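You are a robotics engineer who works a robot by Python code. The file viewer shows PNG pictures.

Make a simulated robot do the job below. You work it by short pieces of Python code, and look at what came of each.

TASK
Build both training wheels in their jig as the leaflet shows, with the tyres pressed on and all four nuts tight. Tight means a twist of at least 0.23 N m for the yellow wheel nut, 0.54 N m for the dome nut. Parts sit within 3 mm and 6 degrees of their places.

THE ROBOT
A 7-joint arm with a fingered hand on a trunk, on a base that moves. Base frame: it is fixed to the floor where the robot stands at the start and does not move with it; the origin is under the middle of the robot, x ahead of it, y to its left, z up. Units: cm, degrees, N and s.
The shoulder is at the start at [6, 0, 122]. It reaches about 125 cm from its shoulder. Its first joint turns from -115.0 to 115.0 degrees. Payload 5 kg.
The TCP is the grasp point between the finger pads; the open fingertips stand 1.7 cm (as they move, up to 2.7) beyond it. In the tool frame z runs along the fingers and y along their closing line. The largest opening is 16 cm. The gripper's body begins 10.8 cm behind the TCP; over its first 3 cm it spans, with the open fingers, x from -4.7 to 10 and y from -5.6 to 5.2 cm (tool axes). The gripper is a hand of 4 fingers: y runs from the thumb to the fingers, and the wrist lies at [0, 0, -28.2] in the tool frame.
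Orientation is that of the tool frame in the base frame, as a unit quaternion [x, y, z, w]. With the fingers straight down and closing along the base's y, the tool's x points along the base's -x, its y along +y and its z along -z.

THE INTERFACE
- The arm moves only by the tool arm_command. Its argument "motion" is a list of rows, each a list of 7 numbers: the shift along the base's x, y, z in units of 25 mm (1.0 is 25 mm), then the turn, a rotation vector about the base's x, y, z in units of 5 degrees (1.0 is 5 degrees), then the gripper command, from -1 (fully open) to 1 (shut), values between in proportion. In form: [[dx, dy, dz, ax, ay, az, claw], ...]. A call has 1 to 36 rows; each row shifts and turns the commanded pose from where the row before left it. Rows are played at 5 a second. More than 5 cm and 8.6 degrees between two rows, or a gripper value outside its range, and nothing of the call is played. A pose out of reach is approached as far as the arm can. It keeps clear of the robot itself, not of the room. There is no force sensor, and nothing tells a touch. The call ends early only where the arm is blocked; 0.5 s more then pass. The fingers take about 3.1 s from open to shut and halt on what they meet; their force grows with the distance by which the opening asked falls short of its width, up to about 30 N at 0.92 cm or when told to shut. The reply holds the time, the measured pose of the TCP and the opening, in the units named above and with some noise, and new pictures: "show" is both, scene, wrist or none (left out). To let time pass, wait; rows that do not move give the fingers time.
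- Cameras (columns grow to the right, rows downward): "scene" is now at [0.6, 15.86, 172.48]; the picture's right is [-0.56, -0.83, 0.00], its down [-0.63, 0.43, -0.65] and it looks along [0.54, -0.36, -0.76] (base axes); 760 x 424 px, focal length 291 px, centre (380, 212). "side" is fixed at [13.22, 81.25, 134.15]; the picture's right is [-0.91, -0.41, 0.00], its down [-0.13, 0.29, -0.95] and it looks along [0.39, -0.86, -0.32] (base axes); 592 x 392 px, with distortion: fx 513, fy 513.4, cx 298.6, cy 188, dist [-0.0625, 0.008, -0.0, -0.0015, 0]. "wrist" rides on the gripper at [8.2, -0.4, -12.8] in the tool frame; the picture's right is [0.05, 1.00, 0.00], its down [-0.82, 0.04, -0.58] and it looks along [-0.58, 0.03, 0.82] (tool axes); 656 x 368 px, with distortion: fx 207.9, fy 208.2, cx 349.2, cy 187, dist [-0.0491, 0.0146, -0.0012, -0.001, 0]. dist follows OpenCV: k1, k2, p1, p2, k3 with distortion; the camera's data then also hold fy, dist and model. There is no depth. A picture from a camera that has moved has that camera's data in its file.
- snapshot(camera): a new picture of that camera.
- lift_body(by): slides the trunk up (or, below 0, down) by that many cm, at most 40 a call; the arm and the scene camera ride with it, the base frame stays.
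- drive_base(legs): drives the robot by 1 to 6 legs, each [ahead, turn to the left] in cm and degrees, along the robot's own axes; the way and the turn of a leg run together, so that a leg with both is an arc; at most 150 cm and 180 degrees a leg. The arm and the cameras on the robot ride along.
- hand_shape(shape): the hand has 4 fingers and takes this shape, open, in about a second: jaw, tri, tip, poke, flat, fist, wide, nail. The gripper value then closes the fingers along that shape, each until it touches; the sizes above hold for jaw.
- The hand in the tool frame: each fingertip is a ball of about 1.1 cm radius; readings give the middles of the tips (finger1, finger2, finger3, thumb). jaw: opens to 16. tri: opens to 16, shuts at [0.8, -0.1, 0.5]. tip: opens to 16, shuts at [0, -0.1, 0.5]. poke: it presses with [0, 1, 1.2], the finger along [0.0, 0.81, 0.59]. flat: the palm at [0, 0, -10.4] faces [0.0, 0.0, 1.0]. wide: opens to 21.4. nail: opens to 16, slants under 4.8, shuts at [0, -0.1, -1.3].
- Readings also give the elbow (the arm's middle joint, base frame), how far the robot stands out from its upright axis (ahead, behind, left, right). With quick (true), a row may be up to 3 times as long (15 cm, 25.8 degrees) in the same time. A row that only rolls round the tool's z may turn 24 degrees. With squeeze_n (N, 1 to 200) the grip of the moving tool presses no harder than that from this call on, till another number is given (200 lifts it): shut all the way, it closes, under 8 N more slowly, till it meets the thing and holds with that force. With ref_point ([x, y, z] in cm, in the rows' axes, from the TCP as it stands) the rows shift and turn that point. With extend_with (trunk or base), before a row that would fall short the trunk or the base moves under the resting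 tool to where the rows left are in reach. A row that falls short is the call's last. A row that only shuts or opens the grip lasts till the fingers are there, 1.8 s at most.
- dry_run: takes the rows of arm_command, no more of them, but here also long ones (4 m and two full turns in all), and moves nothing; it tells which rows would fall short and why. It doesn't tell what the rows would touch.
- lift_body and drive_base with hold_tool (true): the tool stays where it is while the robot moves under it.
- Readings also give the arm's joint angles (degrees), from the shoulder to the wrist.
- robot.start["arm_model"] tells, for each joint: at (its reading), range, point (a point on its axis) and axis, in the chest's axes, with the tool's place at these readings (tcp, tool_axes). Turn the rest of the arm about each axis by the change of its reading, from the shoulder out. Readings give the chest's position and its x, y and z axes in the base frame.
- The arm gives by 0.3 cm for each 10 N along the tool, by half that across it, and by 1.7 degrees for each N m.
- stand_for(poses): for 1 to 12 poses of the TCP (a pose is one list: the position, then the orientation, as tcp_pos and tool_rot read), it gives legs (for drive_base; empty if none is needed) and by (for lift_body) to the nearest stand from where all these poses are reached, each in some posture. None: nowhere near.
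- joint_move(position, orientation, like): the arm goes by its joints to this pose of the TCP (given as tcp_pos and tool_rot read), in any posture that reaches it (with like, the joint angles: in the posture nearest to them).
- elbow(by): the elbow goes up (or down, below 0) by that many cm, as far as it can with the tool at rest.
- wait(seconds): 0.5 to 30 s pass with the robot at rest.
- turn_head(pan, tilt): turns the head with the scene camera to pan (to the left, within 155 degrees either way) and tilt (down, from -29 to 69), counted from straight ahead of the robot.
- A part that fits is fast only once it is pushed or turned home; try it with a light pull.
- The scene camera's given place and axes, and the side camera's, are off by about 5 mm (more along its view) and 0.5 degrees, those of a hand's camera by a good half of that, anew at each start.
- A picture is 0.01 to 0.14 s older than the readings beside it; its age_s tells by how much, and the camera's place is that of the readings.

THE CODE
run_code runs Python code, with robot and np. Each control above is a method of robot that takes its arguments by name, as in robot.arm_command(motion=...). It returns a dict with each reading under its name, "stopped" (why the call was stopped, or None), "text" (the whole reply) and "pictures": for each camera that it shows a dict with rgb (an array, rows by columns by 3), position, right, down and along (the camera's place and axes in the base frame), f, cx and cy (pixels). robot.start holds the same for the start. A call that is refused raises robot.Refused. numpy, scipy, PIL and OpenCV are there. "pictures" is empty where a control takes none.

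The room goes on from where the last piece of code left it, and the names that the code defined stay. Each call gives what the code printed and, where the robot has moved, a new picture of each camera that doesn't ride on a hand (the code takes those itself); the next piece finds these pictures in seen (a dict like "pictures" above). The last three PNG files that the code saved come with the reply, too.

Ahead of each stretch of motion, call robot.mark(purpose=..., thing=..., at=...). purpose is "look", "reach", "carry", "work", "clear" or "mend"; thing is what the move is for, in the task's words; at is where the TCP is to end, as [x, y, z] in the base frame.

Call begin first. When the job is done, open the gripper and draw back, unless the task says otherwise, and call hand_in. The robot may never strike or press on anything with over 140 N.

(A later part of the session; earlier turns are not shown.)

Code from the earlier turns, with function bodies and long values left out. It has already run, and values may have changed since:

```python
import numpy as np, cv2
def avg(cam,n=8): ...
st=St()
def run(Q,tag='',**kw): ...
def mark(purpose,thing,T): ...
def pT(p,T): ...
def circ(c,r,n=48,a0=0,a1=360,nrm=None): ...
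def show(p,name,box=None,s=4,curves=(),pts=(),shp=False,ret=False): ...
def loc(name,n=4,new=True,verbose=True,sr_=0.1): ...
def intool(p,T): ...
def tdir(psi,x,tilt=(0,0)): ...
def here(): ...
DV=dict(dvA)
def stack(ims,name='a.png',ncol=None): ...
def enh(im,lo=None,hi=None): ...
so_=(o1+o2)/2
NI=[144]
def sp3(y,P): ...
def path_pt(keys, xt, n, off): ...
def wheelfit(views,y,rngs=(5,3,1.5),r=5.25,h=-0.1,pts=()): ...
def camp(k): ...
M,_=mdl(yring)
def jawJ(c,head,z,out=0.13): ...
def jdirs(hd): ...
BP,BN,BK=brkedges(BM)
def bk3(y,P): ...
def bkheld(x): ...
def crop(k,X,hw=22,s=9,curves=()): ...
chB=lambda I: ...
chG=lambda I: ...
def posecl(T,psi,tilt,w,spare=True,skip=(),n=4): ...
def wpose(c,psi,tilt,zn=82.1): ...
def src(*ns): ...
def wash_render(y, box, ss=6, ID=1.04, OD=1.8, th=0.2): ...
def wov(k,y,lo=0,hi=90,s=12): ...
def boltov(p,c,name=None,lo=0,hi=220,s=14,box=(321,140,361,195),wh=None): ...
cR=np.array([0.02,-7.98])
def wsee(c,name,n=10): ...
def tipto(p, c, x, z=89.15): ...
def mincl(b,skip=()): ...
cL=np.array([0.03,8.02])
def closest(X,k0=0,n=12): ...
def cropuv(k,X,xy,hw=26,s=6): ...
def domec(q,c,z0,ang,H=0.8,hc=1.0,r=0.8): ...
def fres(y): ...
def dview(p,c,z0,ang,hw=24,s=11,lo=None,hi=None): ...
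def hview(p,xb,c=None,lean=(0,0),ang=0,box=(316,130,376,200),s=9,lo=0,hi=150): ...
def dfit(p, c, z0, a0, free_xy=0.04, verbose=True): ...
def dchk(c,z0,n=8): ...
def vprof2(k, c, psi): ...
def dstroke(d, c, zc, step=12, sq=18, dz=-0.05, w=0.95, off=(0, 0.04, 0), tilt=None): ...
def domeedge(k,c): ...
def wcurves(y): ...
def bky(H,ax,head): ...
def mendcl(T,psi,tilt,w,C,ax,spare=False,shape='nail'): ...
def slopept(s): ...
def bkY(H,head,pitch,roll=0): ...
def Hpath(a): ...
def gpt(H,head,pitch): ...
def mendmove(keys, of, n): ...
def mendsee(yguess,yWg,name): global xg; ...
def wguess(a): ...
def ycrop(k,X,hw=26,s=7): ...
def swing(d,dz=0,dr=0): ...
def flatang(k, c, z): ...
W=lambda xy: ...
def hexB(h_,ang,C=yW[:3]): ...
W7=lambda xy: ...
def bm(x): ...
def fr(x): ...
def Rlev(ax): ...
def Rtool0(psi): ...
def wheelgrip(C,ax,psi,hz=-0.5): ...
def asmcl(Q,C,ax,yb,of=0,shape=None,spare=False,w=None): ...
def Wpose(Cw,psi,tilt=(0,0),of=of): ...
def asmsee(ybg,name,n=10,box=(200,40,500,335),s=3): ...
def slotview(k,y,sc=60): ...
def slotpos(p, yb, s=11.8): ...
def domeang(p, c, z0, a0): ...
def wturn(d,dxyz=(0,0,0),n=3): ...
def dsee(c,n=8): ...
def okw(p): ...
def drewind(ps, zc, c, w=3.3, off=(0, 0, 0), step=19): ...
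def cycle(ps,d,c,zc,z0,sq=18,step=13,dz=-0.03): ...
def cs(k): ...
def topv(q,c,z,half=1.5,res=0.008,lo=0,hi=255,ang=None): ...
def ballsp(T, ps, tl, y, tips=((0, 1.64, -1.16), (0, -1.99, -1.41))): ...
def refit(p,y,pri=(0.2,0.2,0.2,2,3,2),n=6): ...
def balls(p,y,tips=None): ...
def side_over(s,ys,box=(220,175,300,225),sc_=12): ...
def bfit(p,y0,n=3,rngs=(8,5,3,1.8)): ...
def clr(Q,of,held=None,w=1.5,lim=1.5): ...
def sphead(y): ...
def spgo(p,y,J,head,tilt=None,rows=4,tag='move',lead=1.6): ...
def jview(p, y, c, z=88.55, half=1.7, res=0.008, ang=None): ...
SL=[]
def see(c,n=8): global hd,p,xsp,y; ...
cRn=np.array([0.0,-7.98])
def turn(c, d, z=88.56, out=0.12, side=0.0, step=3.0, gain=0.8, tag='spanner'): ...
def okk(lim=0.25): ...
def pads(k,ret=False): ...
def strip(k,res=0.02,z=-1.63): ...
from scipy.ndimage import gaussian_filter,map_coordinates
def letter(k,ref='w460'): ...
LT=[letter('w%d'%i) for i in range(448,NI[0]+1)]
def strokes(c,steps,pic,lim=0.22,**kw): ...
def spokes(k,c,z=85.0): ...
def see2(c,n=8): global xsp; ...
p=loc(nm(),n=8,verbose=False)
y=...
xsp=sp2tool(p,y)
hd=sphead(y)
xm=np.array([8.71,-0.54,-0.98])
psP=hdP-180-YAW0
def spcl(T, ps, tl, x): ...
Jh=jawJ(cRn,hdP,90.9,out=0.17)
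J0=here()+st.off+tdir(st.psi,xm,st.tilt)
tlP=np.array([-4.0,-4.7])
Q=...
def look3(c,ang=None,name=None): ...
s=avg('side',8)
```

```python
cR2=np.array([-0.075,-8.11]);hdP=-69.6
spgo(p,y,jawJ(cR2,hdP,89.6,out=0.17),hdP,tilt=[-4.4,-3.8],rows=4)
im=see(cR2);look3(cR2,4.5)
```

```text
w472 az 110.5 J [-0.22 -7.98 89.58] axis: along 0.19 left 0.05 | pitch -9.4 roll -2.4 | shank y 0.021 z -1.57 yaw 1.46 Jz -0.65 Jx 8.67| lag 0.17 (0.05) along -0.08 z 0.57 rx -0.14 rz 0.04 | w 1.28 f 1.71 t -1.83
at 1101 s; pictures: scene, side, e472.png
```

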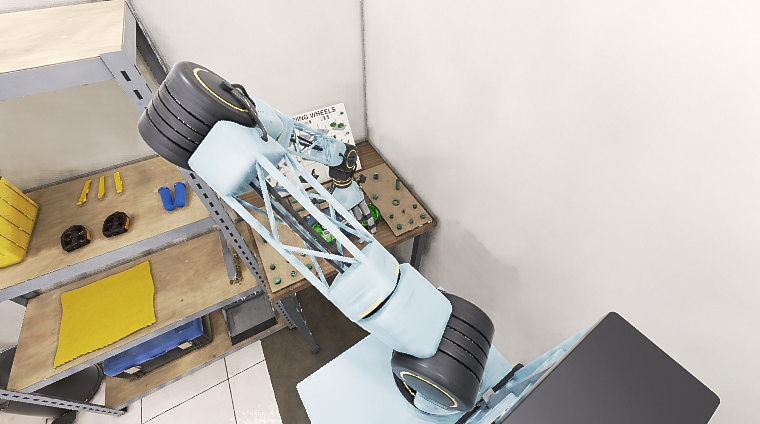

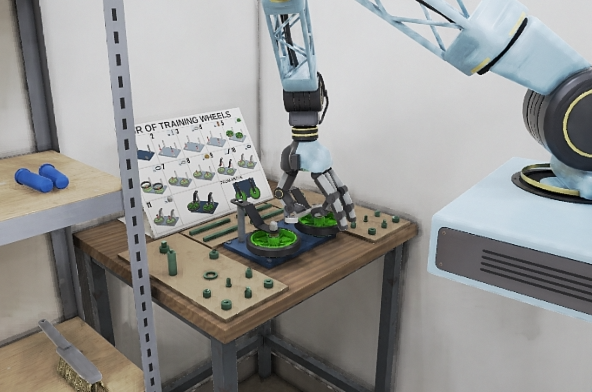

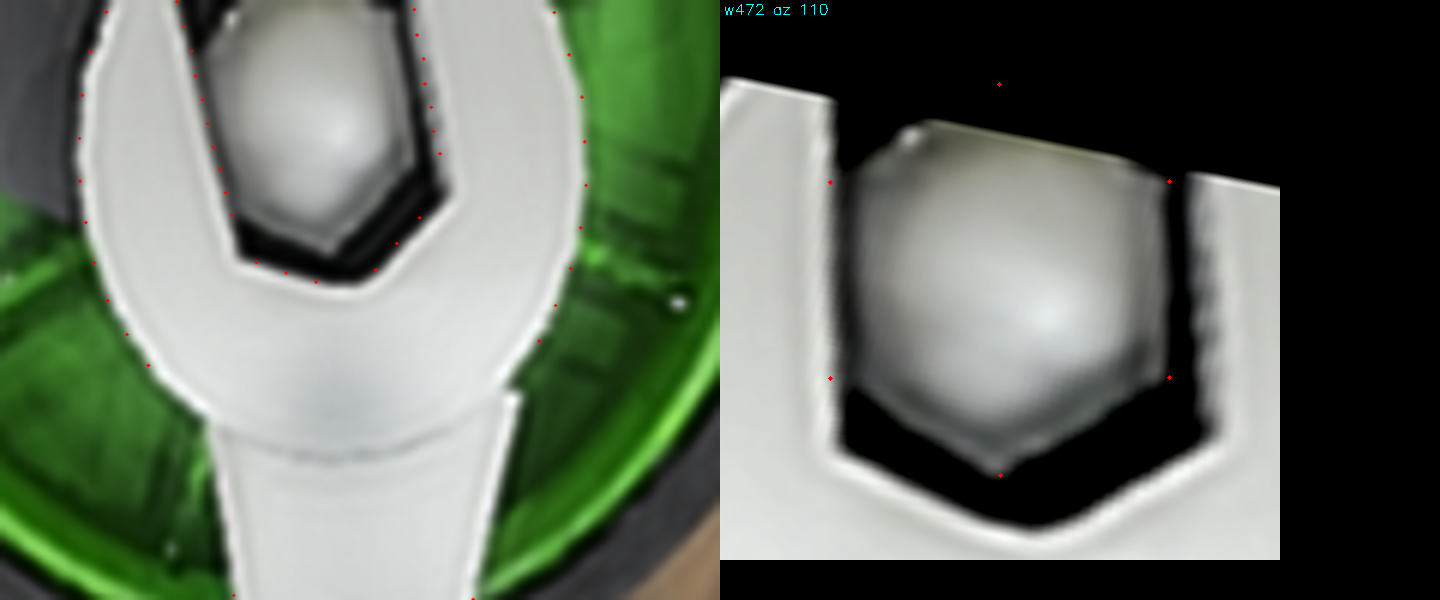

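```python
al,lf=jdirs(hd)
spgo(p,y,y[:3]+0.06*lf+0.02*al+[0,0,-0.98],hd,rows=6,lead=5)
im=see(cR2);LT.append(letter('w%d'%NI[0]));look3(cR2,4.5)
```

```text
w473 az 110.2 J [-0.07 -7.94 89.41] axis: along 0.14 left -0.10 | pitch -4.0 roll -2.6 | shank y 0.017 z -1.55 yaw 1.18 Jz -1.44 Jx 8.71| lag 0.04 (0.04) along -0.17 z 0.57 rx -0.11 rz -0.06 | w 1.28 f 1.71 t -1.83
w473 shank 0.051 yaw 0.39 dx 0.075 | thumb -0.655 finger 0.687 gap 1.342 | in thumb -0.706 in finger -0.636 diff 0.070 | corr 0.73
at 1102 s; pictures: scene, side, e473.png
```

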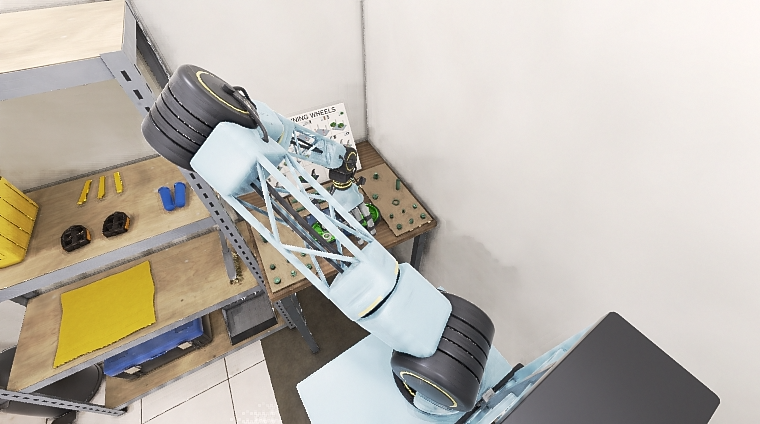

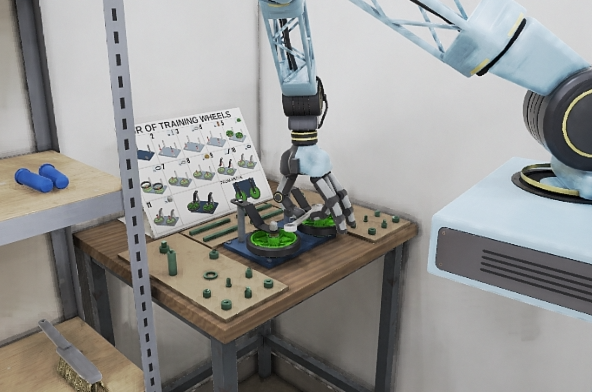

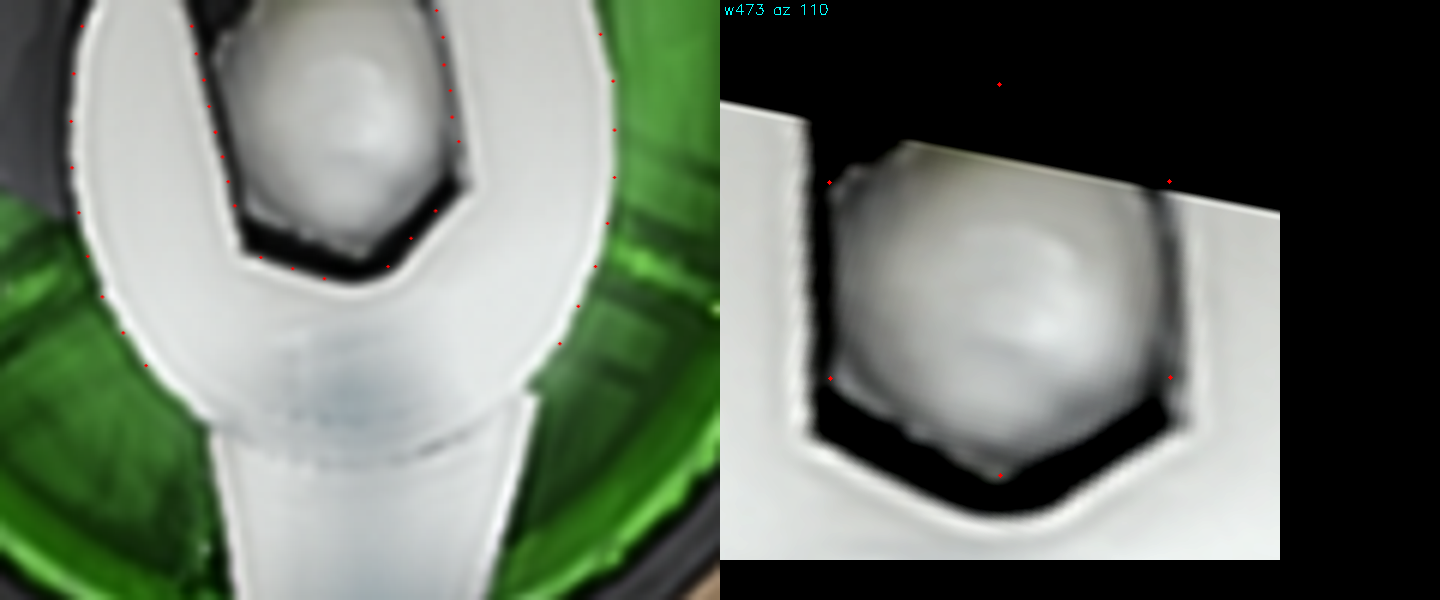

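```python
al,lf=jdirs(hd)
spgo(p,y,y[:3]-0.08*lf,hd+0.3,rows=2)
im=see(cR2);LT.append(letter('w%d'%NI[0]));look3(cR2,4.5)
```

```text
w474 az 110.5 J [-0.12 -7.96 89.39] axis: along 0.15 left -0.05 | pitch -3.7 roll -2.4 | shank y -0.003 z -1.57 yaw 1.15 Jz -1.51 Jx 8.71| lag 0.03 (-0.08) along -0.19 z 0.49 rx -0.12 rz -0.34 | w 1.25 f 1.71 t -1.95
w474 shank 0.032 yaw 0.37 dx 0.072 | thumb -0.659 finger 0.670 gap 1.329 | in thumb -0.691 in finger -0.638 diff 0.053 | corr 0.70
at 1103 s; pictures: scene, side, e474.png
```

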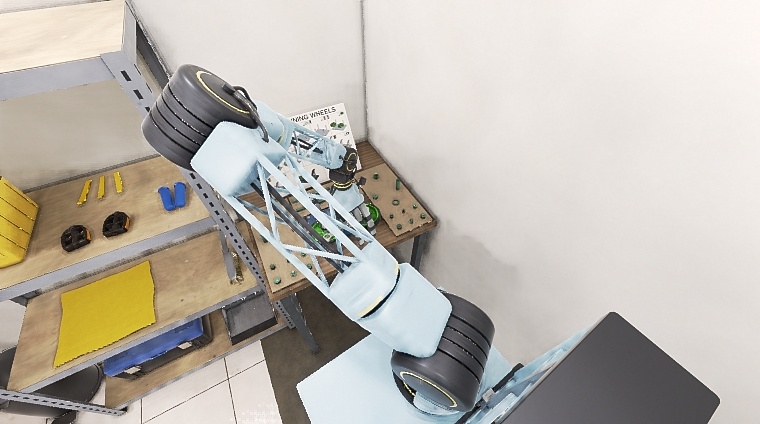

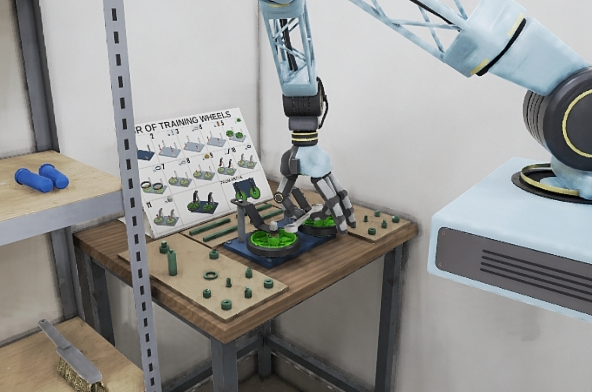

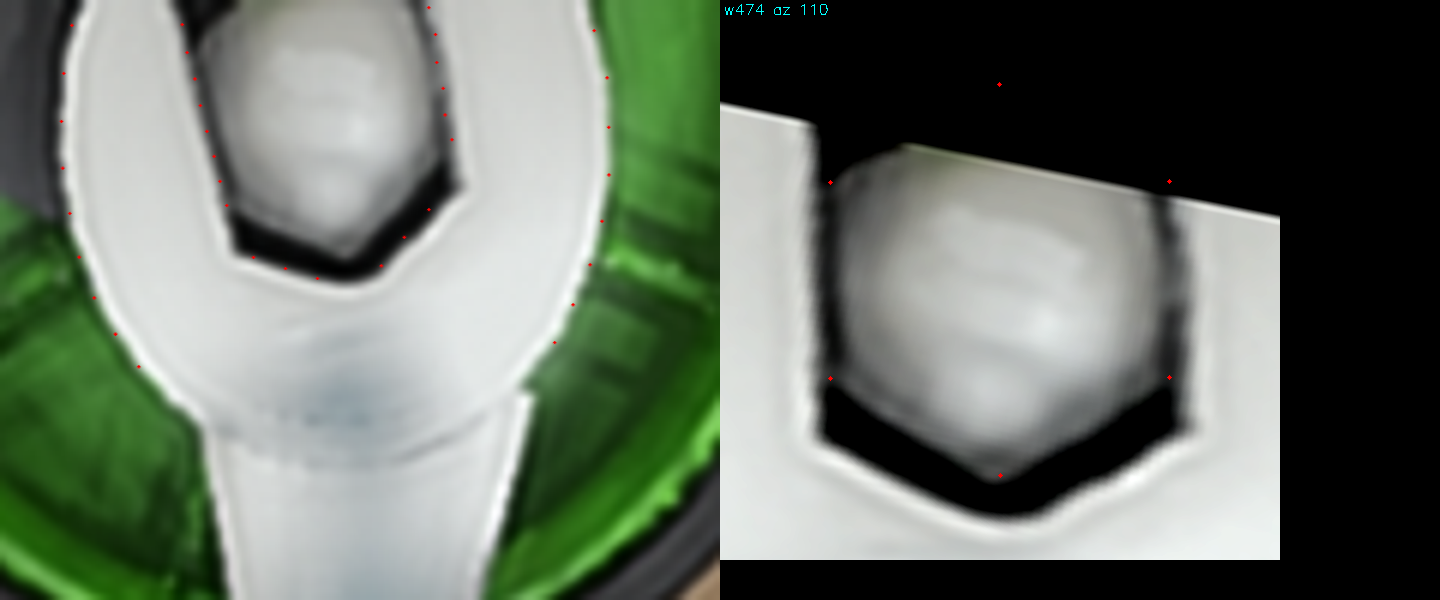

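```python
al,lf=jdirs(hd)
spgo(p,y,y[:3]-0.05*lf,hd-1.4,rows=2)
im=see(cR2);LT.append(letter('w%d'%NI[0]));look3(cR2,4.5)
```

```text
w475 az 109.3 J [-0.1  -7.91 89.32] axis: along 0.18 left -0.09 | pitch -4.2 roll -2.2 | shank y -0.004 z -1.57 yaw 1.37 Jz -1.44 Jx 8.71| lag -0.02 (0.09) along -0.24 z 0.49 rx -0.12 rz 0.02 | w 1.28 f 1.71 t -1.95
w475 shank 0.030 yaw 0.49 dx 0.072 | thumb -0.658 finger 0.668 gap 1.326 | in thumb -0.689 in finger -0.638 diff 0.051 | corr 0.71
at 1104 s; pictures: scene, side, e475.png
```

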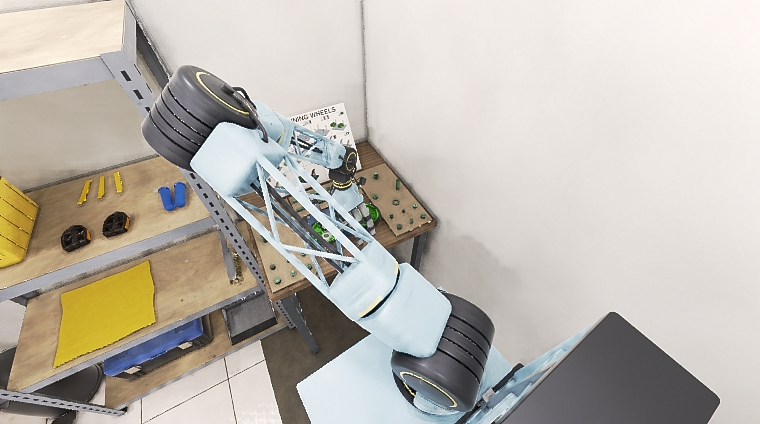

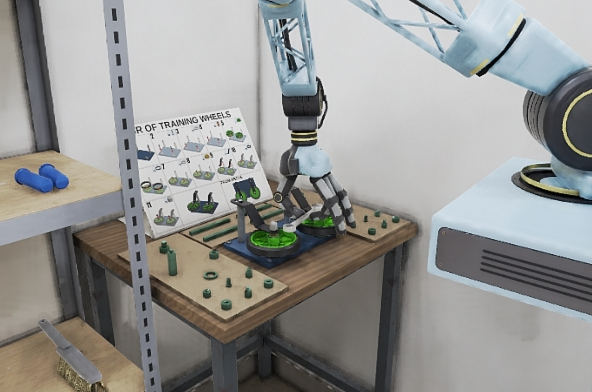

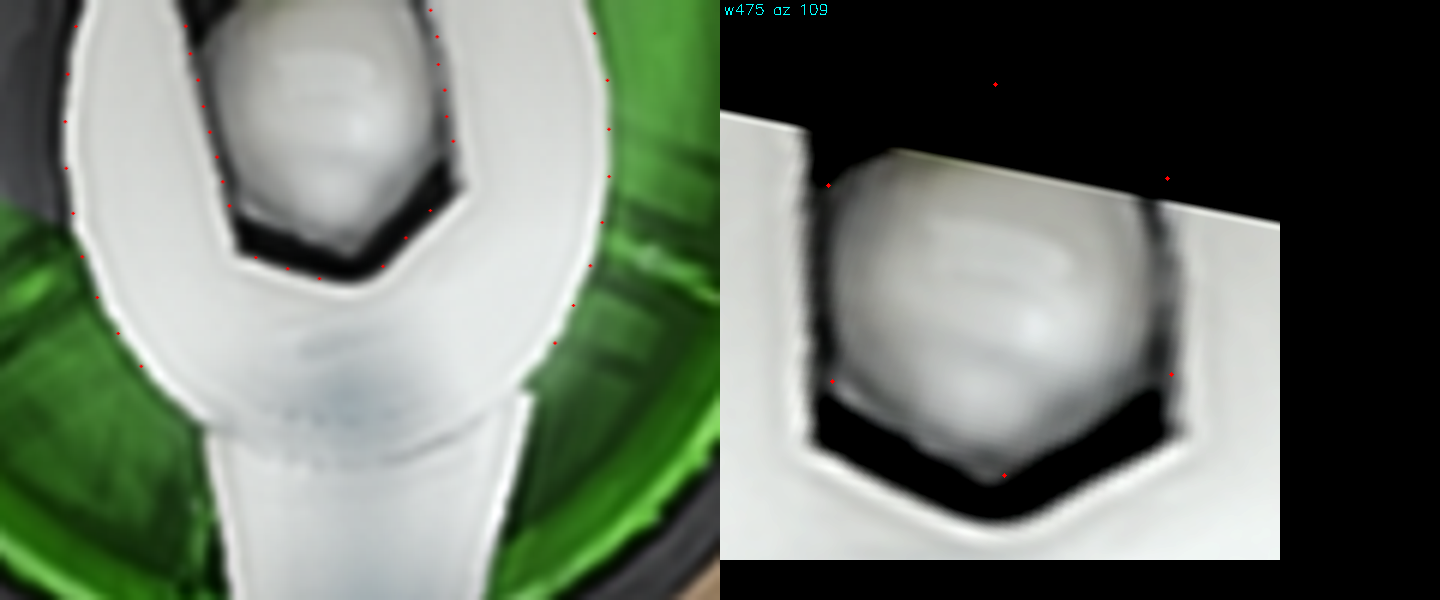

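```python
al,lf=jdirs(hd)
spgo(p,y,y[:3]-0.11*lf+0.02*al,hd,rows=2)
im=see(cR2);LT.append(letter('w%d'%NI[0]));look3(cR2,4.5)
```

```text
w476 az 110.0 J [-0.12 -8.04 89.37] axis: along 0.08 left 0.00 | pitch -4.4 roll -1.9 | shank y -0.002 z -1.57 yaw 2.07 Jz -1.41 Jx 8.69| lag 0.05 (-0.04) along -0.14 z 0.57 rx -0.11 rz 0.06 | w 1.28 f 1.71 t -1.95
w476 shank 0.026 yaw 1.27 dx 0.057 | thumb -0.660 finger 0.664 gap 1.324 | in thumb -0.686 in finger -0.638 diff 0.047 | corr 0.76
at 1104 s; pictures: scene, side, e476.png
```

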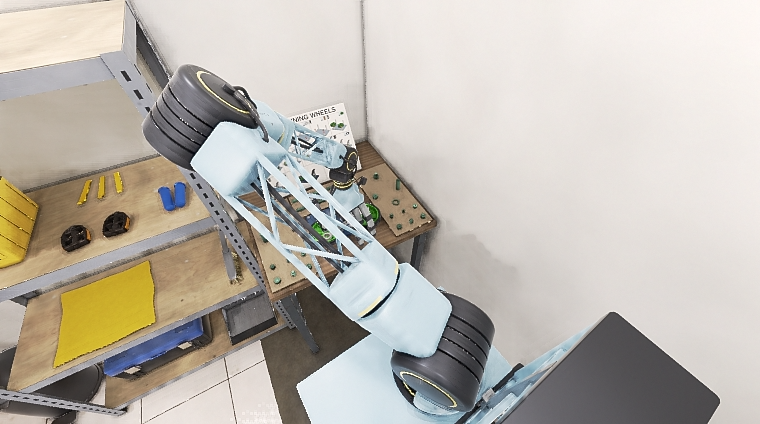

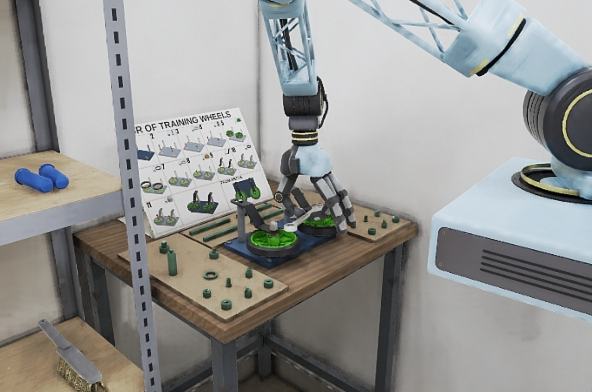

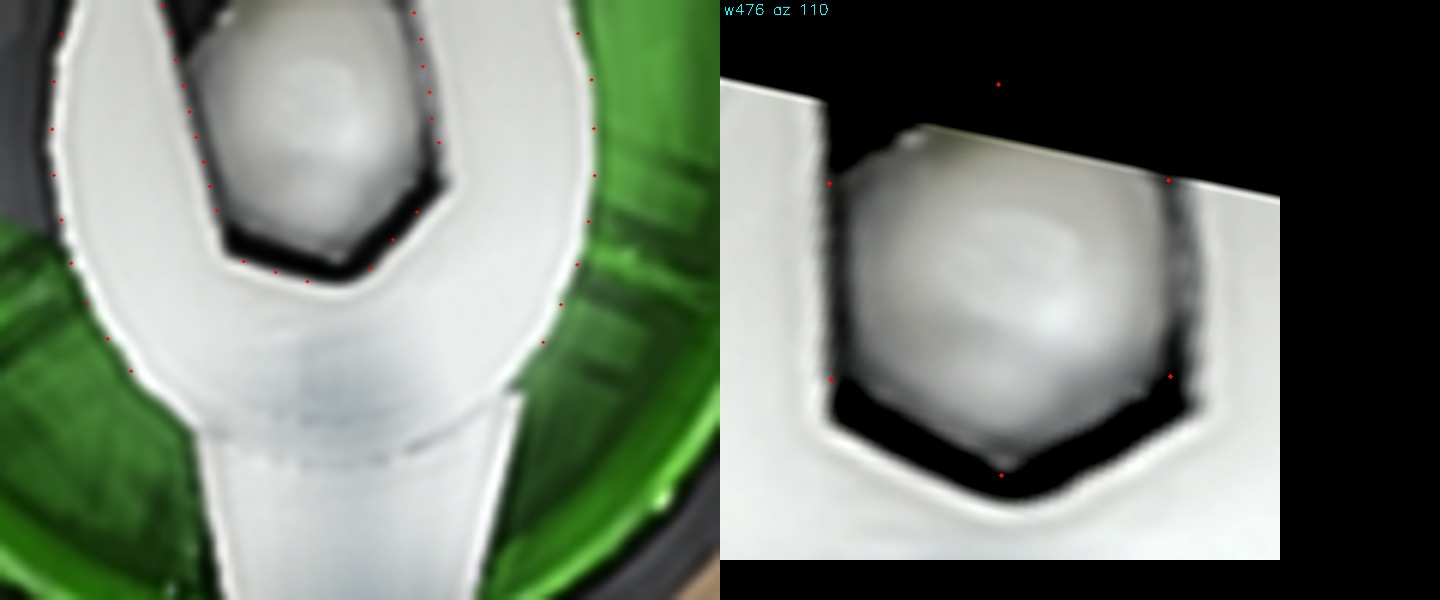

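```python
T0=here();run(np.array([np.r_[T0+[0,0,dz],st.psi,st.tilt,1.0] for dz in(0.25,0.55,0.72)]),'ease',quiet=True)
im=see(cR2);look3(cR2,4.5)
```

```text
w477 az 110.3 J [-0.19 -7.92 89.35] axis: along 0.22 left -0.01 | pitch -9.1 roll -2.4 | shank y -0.015 z -1.58 yaw 2.39 Jz -0.70 Jx 8.67| lag 0.14 (0.05) along -0.22 z 0.55 rx -0.11 rz 0.11 | w 1.28 f 1.71 t -1.95
at 1105 s; pictures: scene, side, e477.png
```

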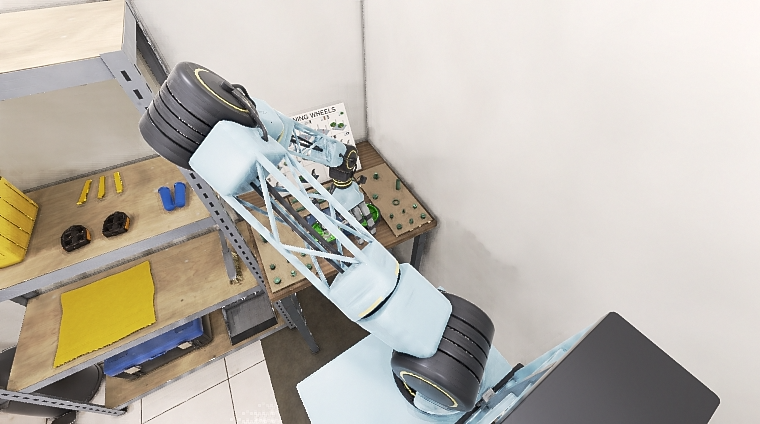

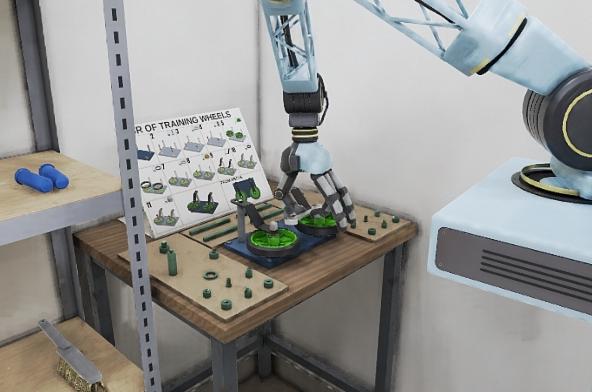

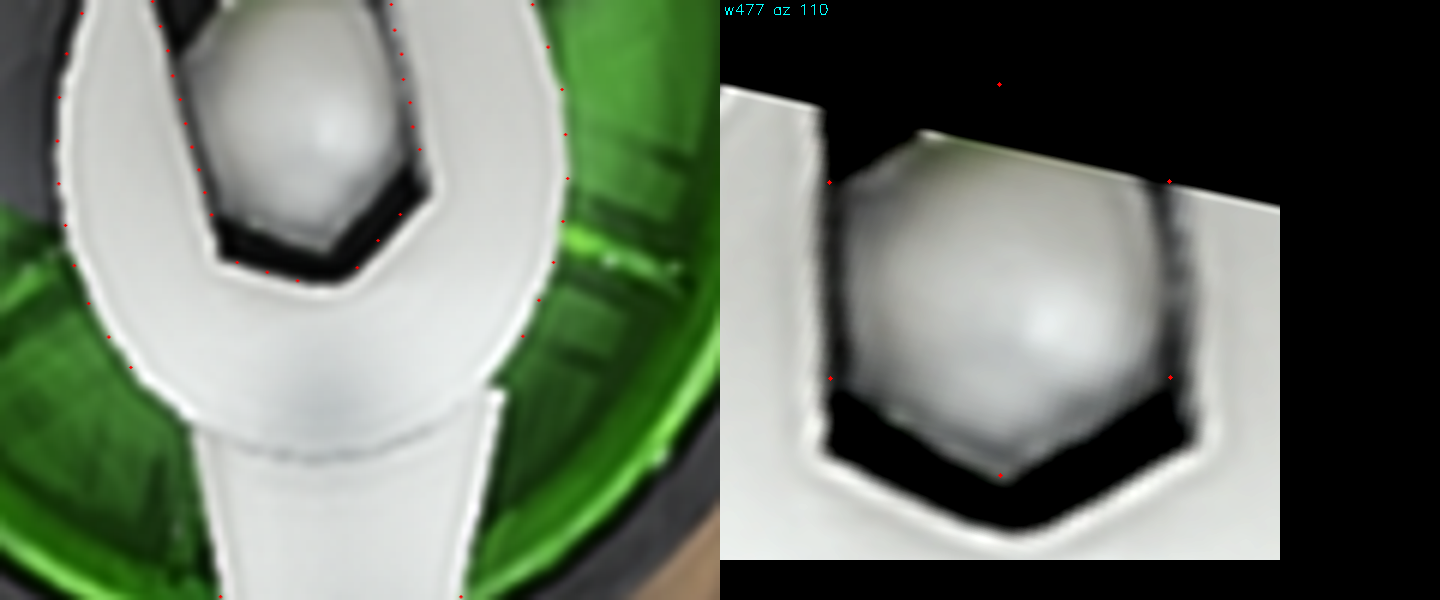

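```python
im=see(cR2,n=24)
def jv2(p,y,c,z=88.55,half=1.3,res=0.004,gam=0.55):
    hd=sphead(y);al,lf=jdirs(hd);g=np.arange(-half,half,res);A,B=np.meshgrid(g,g,indexing='ij');P=np.r_[c[:2],z]-A[...,None]*al-B[...,None]*lf
    w=pT(p,P.reshape(-1,3)).reshape(len(g),len(g),2).astype(np.float32);im=cv2.remap(np.asarray(p['rgb'],np.float32),w[...,0],w[...,1],cv2.INTER_CUBIC)
    im=(255*(np.clip(im,0,255)/255)**gam).astype(np.uint8).copy()
    for k in range(6):
        a=np.radians(60*k);cv2.circle(im,(int((half-0.98*np.sin(a))/res),int((half-0.98*np.cos(a))/res)),2,(255,0,0),-1)
    return im
def yof(k):
    r=[a for a in SL if a['k']==k][0];return np.r_[r['J'],0,0,r['az']-180+90.4]
stack([jv2(camp('w471'),yof('w471'),cR2),jv2(camp('w472'),yof('w472'),cR2),jv2(p,y,cR2)],'e478.png')
```

```text
w478 az 110.3 J [-0.19 -7.93 89.35] axis: along 0.22 left -0.01 | pitch -9.1 roll -2.5 | shank y -0.014 z -1.58 yaw 2.41 Jz -0.70 Jx 8.67| lag 0.14 (0.05) along -0.21 z 0.55 rx -0.12 rz 0.11 | w 1.28 f 1.71 t -1.95
at 1105 s; pictures: e478.png
```

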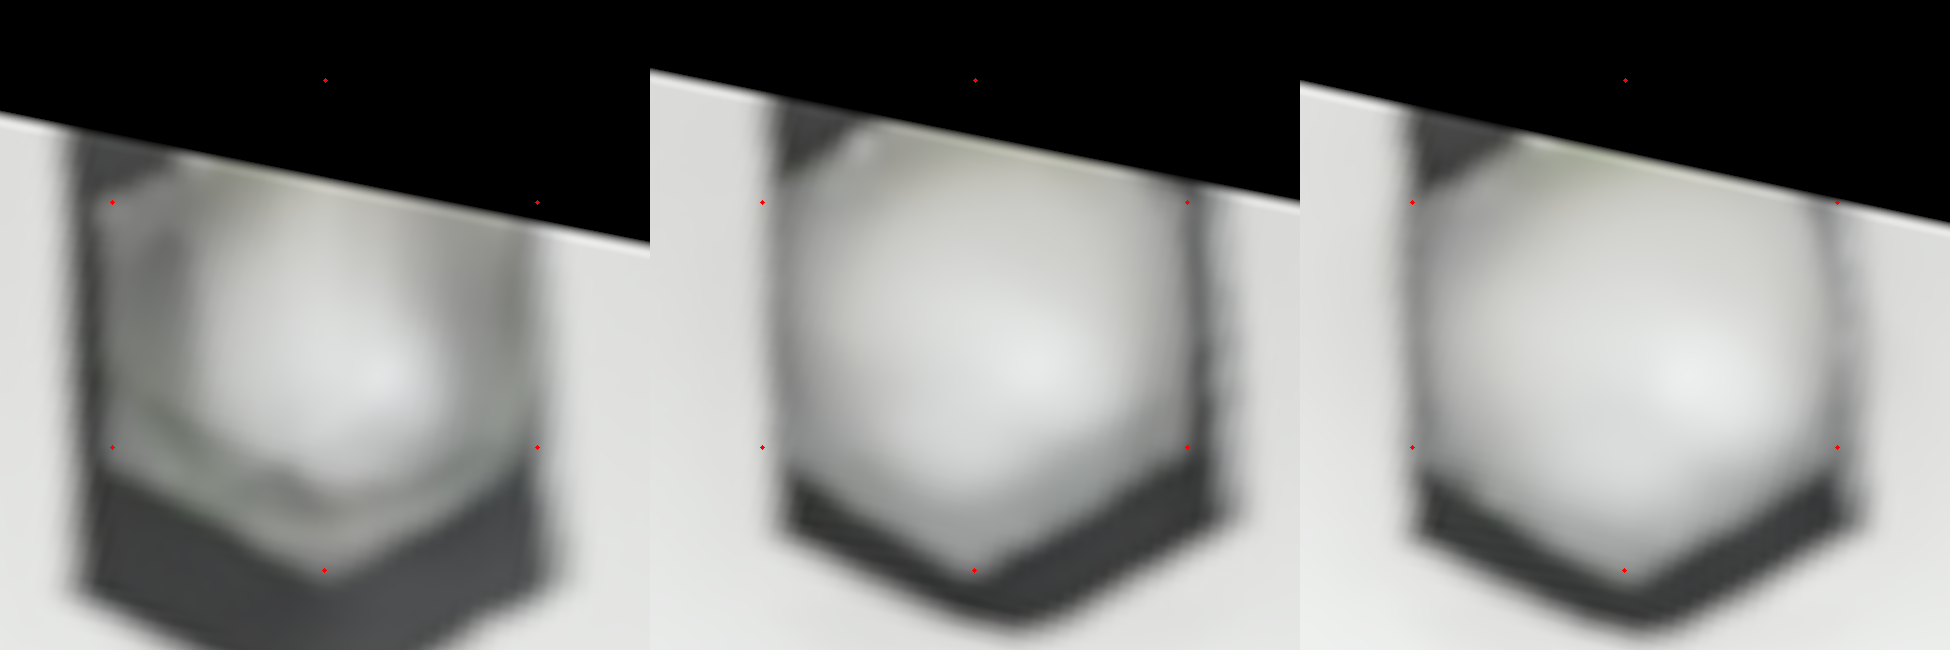

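```python
al,lf=jdirs(hd);xj=intool(p,y[:3]);c0=here()+tdir(st.psi,xj,st.tilt);ps0=st.psi
Q=np.array([np.r_[c0+l_*lf+0.03*al+[0,0,-dz]-tdir(ps0+dp,xj,st.tilt),ps0+dp,st.tilt,1.0] for l_,dz,dp in((0.03,0.1,-0.5),(0.03,0.25,-1.3),(0.03,0.4,-2.0),(0.03,0.55,-1.2),(0.03,0.68,-0.4),(0.03,0.76,-0.8))])
run(Q,'seat',quiet=True)
im=see(cR2);LT.append(letter('w%d'%NI[0]));stack([show(p,'',(290,0,410,100),s=6,shp=True,ret=True,curves=[sp3(y,M)]),jv2(p,y,cR2)],'e%d.png'%NI[0])
```

```text
w479 az 109.3 J [-0.09 -7.98 88.91] axis: along 0.12 left -0.06 | pitch -7.1 roll -2.2 | shank y -0.010 z -1.57 yaw 2.20 Jz -1.01 Jx 8.69| lag 0.07 (-0.15) along -0.20 z 0.56 rx -0.15 rz -0.14 | w 1.28 f 1.71 t -1.95
w479 shank 0.015 yaw 1.77 dx 0.078 | thumb -0.666 finger 0.636 gap 1.302 | in thumb -0.681 in finger -0.622 diff 0.059 | corr 0.83
at 1107 s; pictures: scene, side, e479.png
```

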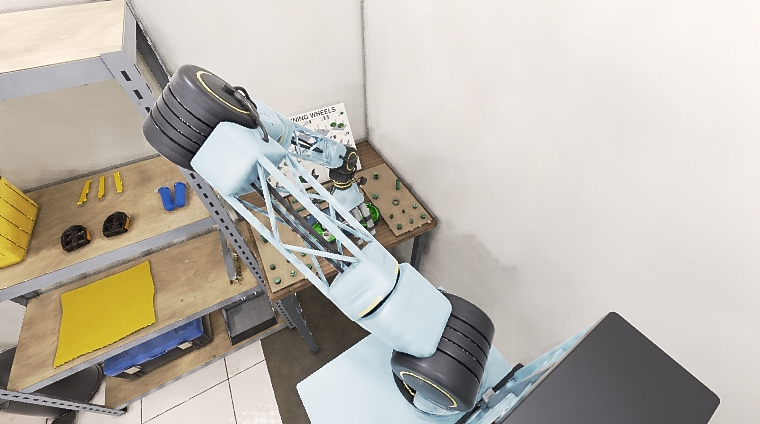

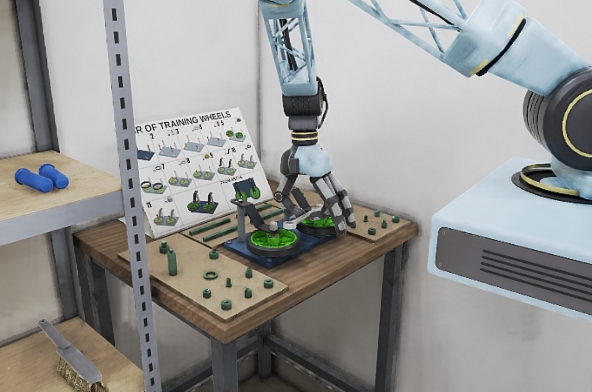

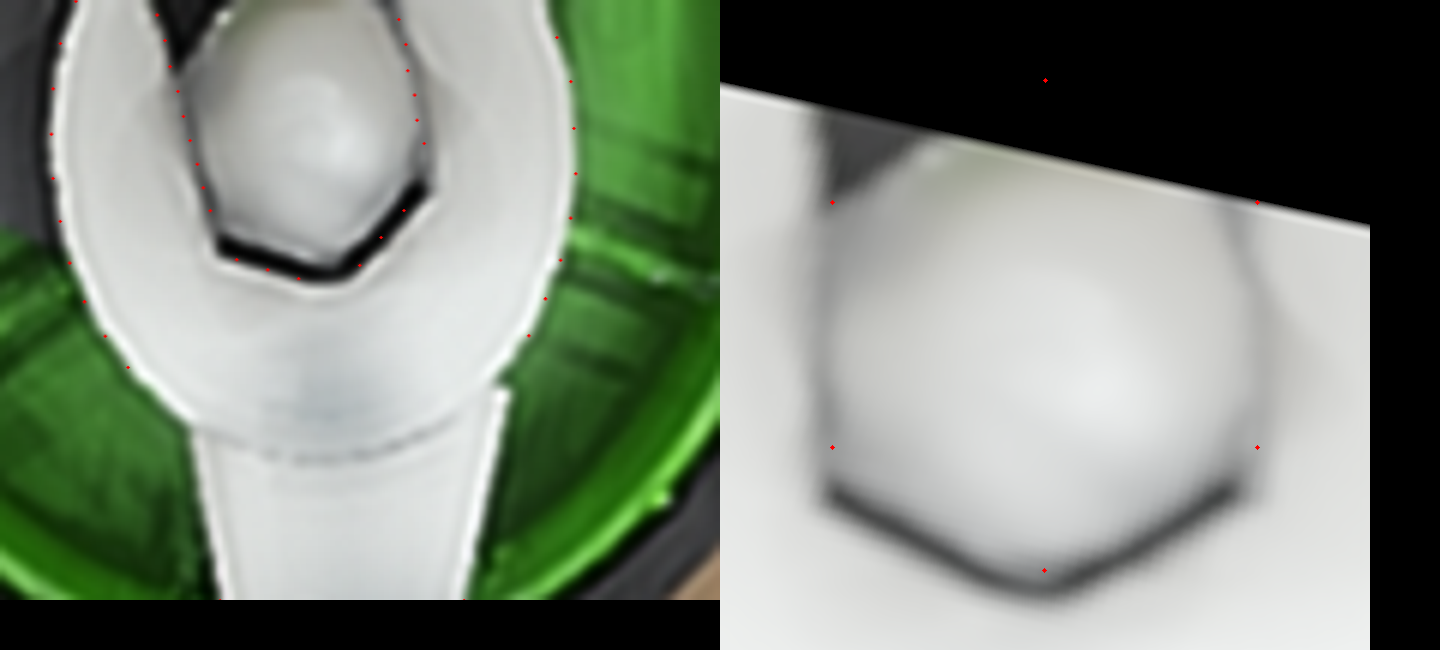

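```python
X0=xsp[:3].copy();YAW0=SL[-1]['yaw'];cR3=y[:2]+0.1*jdirs(hd)[0][:2];print(X0,YAW0,cR3)
def spokeang(k,c,rng=None):
    r=[a for a in SL if a['k']==k][0];al_,lf_=jdirs(r['az']-180);cc=c+(r['J'][:2]+0.1*al_[:2]-c)*0.45
    I=spokes(k,cc);g=np.log(I[...,1]+10);ok=((I[...,1]-I[...,2])>15).all(0);pr=g.mean(0);pr=gaussian_filter(pr,1.5,mode='wrap')-gaussian_filter(pr,10,mode='wrap')
    from scipy.ndimage import minimum_filter1d
    return pr,minimum_filter1d(ok.astype(int),21,mode='wrap')>0
def windup(k,k0,c):
    a,ma=spokeang(k0,c);b,mb=spokeang(k,c);sh=np.arange(-40,41);cc=[]
    for s_ in sh:
        m=ma&np.roll(mb,-s_);u_,v_=a[m],np.roll(b,-s_)[m];cc.append(u_@v_/np.sqrt((u_@u_)*(v_@v_)+1e-9))
    cc=np.array(cc);i=int(np.clip(cc.argmax(),1,len(sh)-2));d=0.5*(cc[i-1]-cc[i+1])/(cc[i-1]-2*cc[i]+cc[i+1]);return round((sh[i]+d)*0.5,1),round(cc[i],2)
print([windup('w%d'%i,'w460',cRn) for i in range(461,469)])
def okk(lim=0.25):
    r=SL[-1];return np.hypot(r['lf'],r['al']-0.1)<lim and abs(r['sh'][1]+1.58)<0.12 and r['w']>1.15 and abs(r['J'][2]-88.75)<0.35
def strokes(c,steps,pic,lim=0.22,k0=None,gmax=9,**kw):
    ims=[]
    for d in steps:
        turn(c,d,**kw);see(c);ims.append(cv2.resize(jv2(p,y,c,half=1.6,gam=1.0),(400,400)));LT.append(letter('w%d'%NI[0]))
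        if k0: print('   bolt turned',windup('w%d'%NI[0],k0,c))
        if not okk(lim) or LT[-1]['fi']-LT[-1]['th']>gmax: print('STOP');break
    stack(ims,pic,min(4,len(ims)))
K0='w%d'%NI[0]
strokes(cR3,[-7,-5,-3],'e480.png',lim=0.33,k0=K0,z=88.9,out=0.1,step=2.0)
```

```text
[ 8.69 -0.67 -1.01] 2.19604767554398 [-0.04 -8.06]
code561:4: RuntimeWarning: invalid value encountered in log
  I=spokes(k,cc);g=np.log(I[...,1]+10);ok=((I[...,1]-I[...,2])>15).all(0);pr=g.mean(0);pr=gaussian_filter(pr,1.5,mode='wrap')-gaussian_filter(pr,10,mode='wrap')
[(np.float64(nan), np.float32(nan)), (np.float64(nan), np.float32(nan)), (np.float64(nan), np.float32(nan)), (np.float64(nan), np.float32(nan)), (np.float64(nan), np.float32(nan)), (np.float64(nan), np.float32(nan)), (np.float64(nan), np.float32(nan)), (np.float64(nan), np.float32(nan))]
w480 az 103.6 J [ 0.01 -7.96 88.8 ] axis: along 0.06 left -0.09 | pitch -7.7 roll -1.8 | shank y 0.010 z -1.57 yaw 3.50 Jz -0.95 Jx 8.67| lag 0.16 (0.06) along -0.16 z 0.54 rx -0.18 rz -0.06 | w 1.28 f 1.71 t -1.95
w480 shank 0.031 yaw 3.02 dx 0.079 | thumb -0.662 finger 0.661 gap 1.323 | in thumb -0.693 in finger -0.630 diff 0.064 | corr 0.78
   bolt turned (np.float64(nan), np.float32(nan))
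w481 az 100.4 J [ 0.19 -7.89 88.81] axis: along 0.06 left -0.28 | pitch -8.1 roll -2.5 | shank y 0.028 z -1.54 yaw 5.22 Jz -0.87 Jx 8.64| lag 0.29 (0.25) along -0.14 z 0.63 rx -0.15 rz 0.03 | w 1.26 f 1.71 t -1.95
w481 shank 0.042 yaw 4.40 dx 0.093 | thumb -0.660 finger 0.683 gap 1.343 | in thumb -0.702 in finger -0.641 diff 0.061 | corr 0.77
   bolt turned (np.float64(nan), np.float32(nan))
w482 az 98.6 J [ 0.31 -7.83 88.81] axis: along 0.08 left -0.41 | pitch -7.5 roll -4.0 | shank y 0.096 z -1.50 yaw 6.49 Jz -0.94 Jx 8.60| lag 0.39 (0.36) along -0.15 z 0.63 rx -0.04 rz -0.01 | w 1.29 f 1.79 t -1.85
w482 shank 0.105 yaw 5.75 dx 0.087 | thumb -0.603 finger 0.760 gap 1.363 | in thumb -0.708 in finger -0.655 diff 0.053 | corr 0.81
   bolt turned (np.float64(nan), np.float32(nan))
STOP
at 1110 s; pictures: scene, side, e480.png
```

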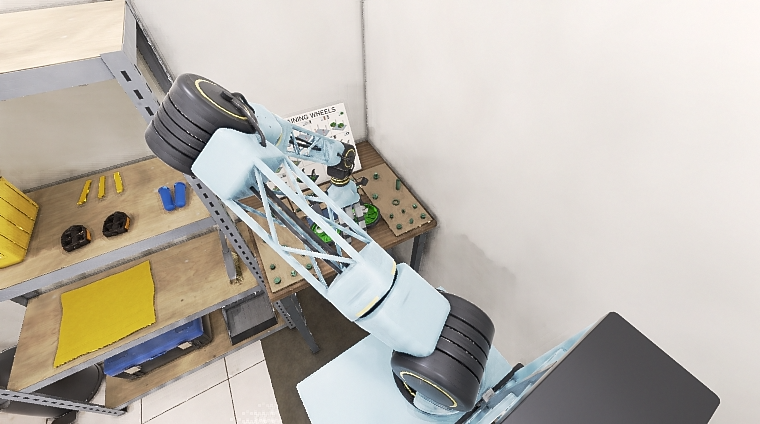

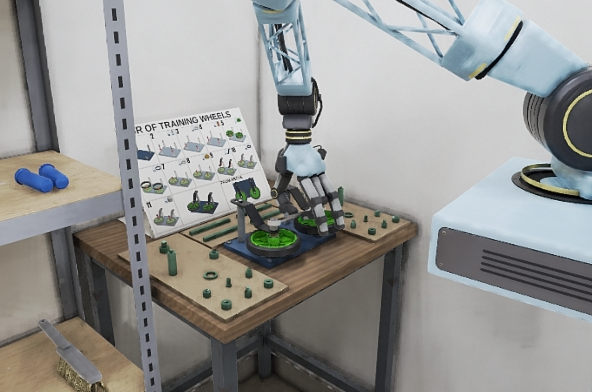

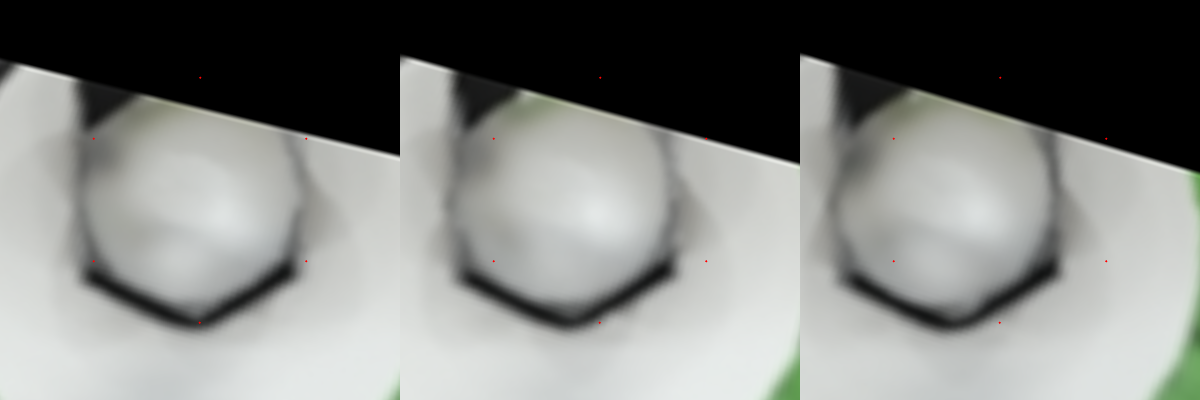

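```python
def spokeang(k,c,rng=None):
    r=[a for a in SL if a['k']==k][0];al_,lf_=jdirs(r['az']-180);cc=c+(r['J'][:2]+0.1*al_[:2]-c)*0.45
    I=np.clip(spokes(k,cc),0,255);g=np.log(I[...,1]+10);ok=((I[...,1]-I[...,2])>15).all(0);pr=g.mean(0);pr=gaussian_filter(pr,1.5,mode='wrap')-gaussian_filter(pr,10,mode='wrap')
    from scipy.ndimage import minimum_filter1d
    return pr,minimum_filter1d(ok.astype(int),21,mode='wrap')>0
print([tuple(map(float,windup('w%d'%i,'w460',cRn))) for i in range(461,469)])
print([tuple(map(float,windup('w%d'%i,K0,cR3))) for i in range(472,483)])
print(balls(p,y,((0,1.79,-1.2),(0,-1.85,-1.41))),st.last['fingertips'])
s=avg('side',8)
ims=[]
for k in('w479','w480','w481','w482'):
    xs_,ys_,G=strip(k);ims.append(np.repeat(cv2.resize(G[::-1],None,fx=2,fy=2)[...,None],3,2))
stack([np.hstack(ims),side_over(s,[bkY([0.03,-7.98,87.48],0,0),bkY([0.05,8.02,87.5],0,0)],box=(240,170,360,260),sc_=7)],'e483.png',2)
show(dict(p,rgb=enh(p['rgb'],0,220)),'e484.png',(100,0,560,330),s=2.5,shp=True,curves=[bk3(bkY([0.03,-7.98,87.48],0,0),BP),circ([0,-8,85.85],5.25,60)[0]])
```

```text
[(-4.2, 0.9800000190734863), (-5.4, 0.949999988079071), (-6.9, 0.949999988079071), (-8.2, 0.9399999976158142), (-8.8, 0.9399999976158142), (-8.9, 0.9200000166893005), (-6.7, 0.9399999976158142), (-3.1, 0.9300000071525574)]
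[(-2.0, 0.9800000190734863), (-0.7, 0.9800000190734863), (-1.0, 0.9599999785423279), (-1.0, 1.0), (-0.5, 0.9900000095367432), (-1.1, 0.9700000286102295), (-1.1, 0.9700000286102295), (0.0, 1.0), (-2.6, 0.9200000166893005), (5.5, 0.9900000095367432), (-13.8, 0.9800000190734863)]
[[-1.68, -0.37, -0.32], [1.93, -0.82, -0.07]] [[2.95, 9.47, 0.37], [-0.01, 1.79, -1.09], [-3.02, 9.45, 0.44], [0.09, -1.85, -1.3]]
at 1110 s; pictures: e484.png
```

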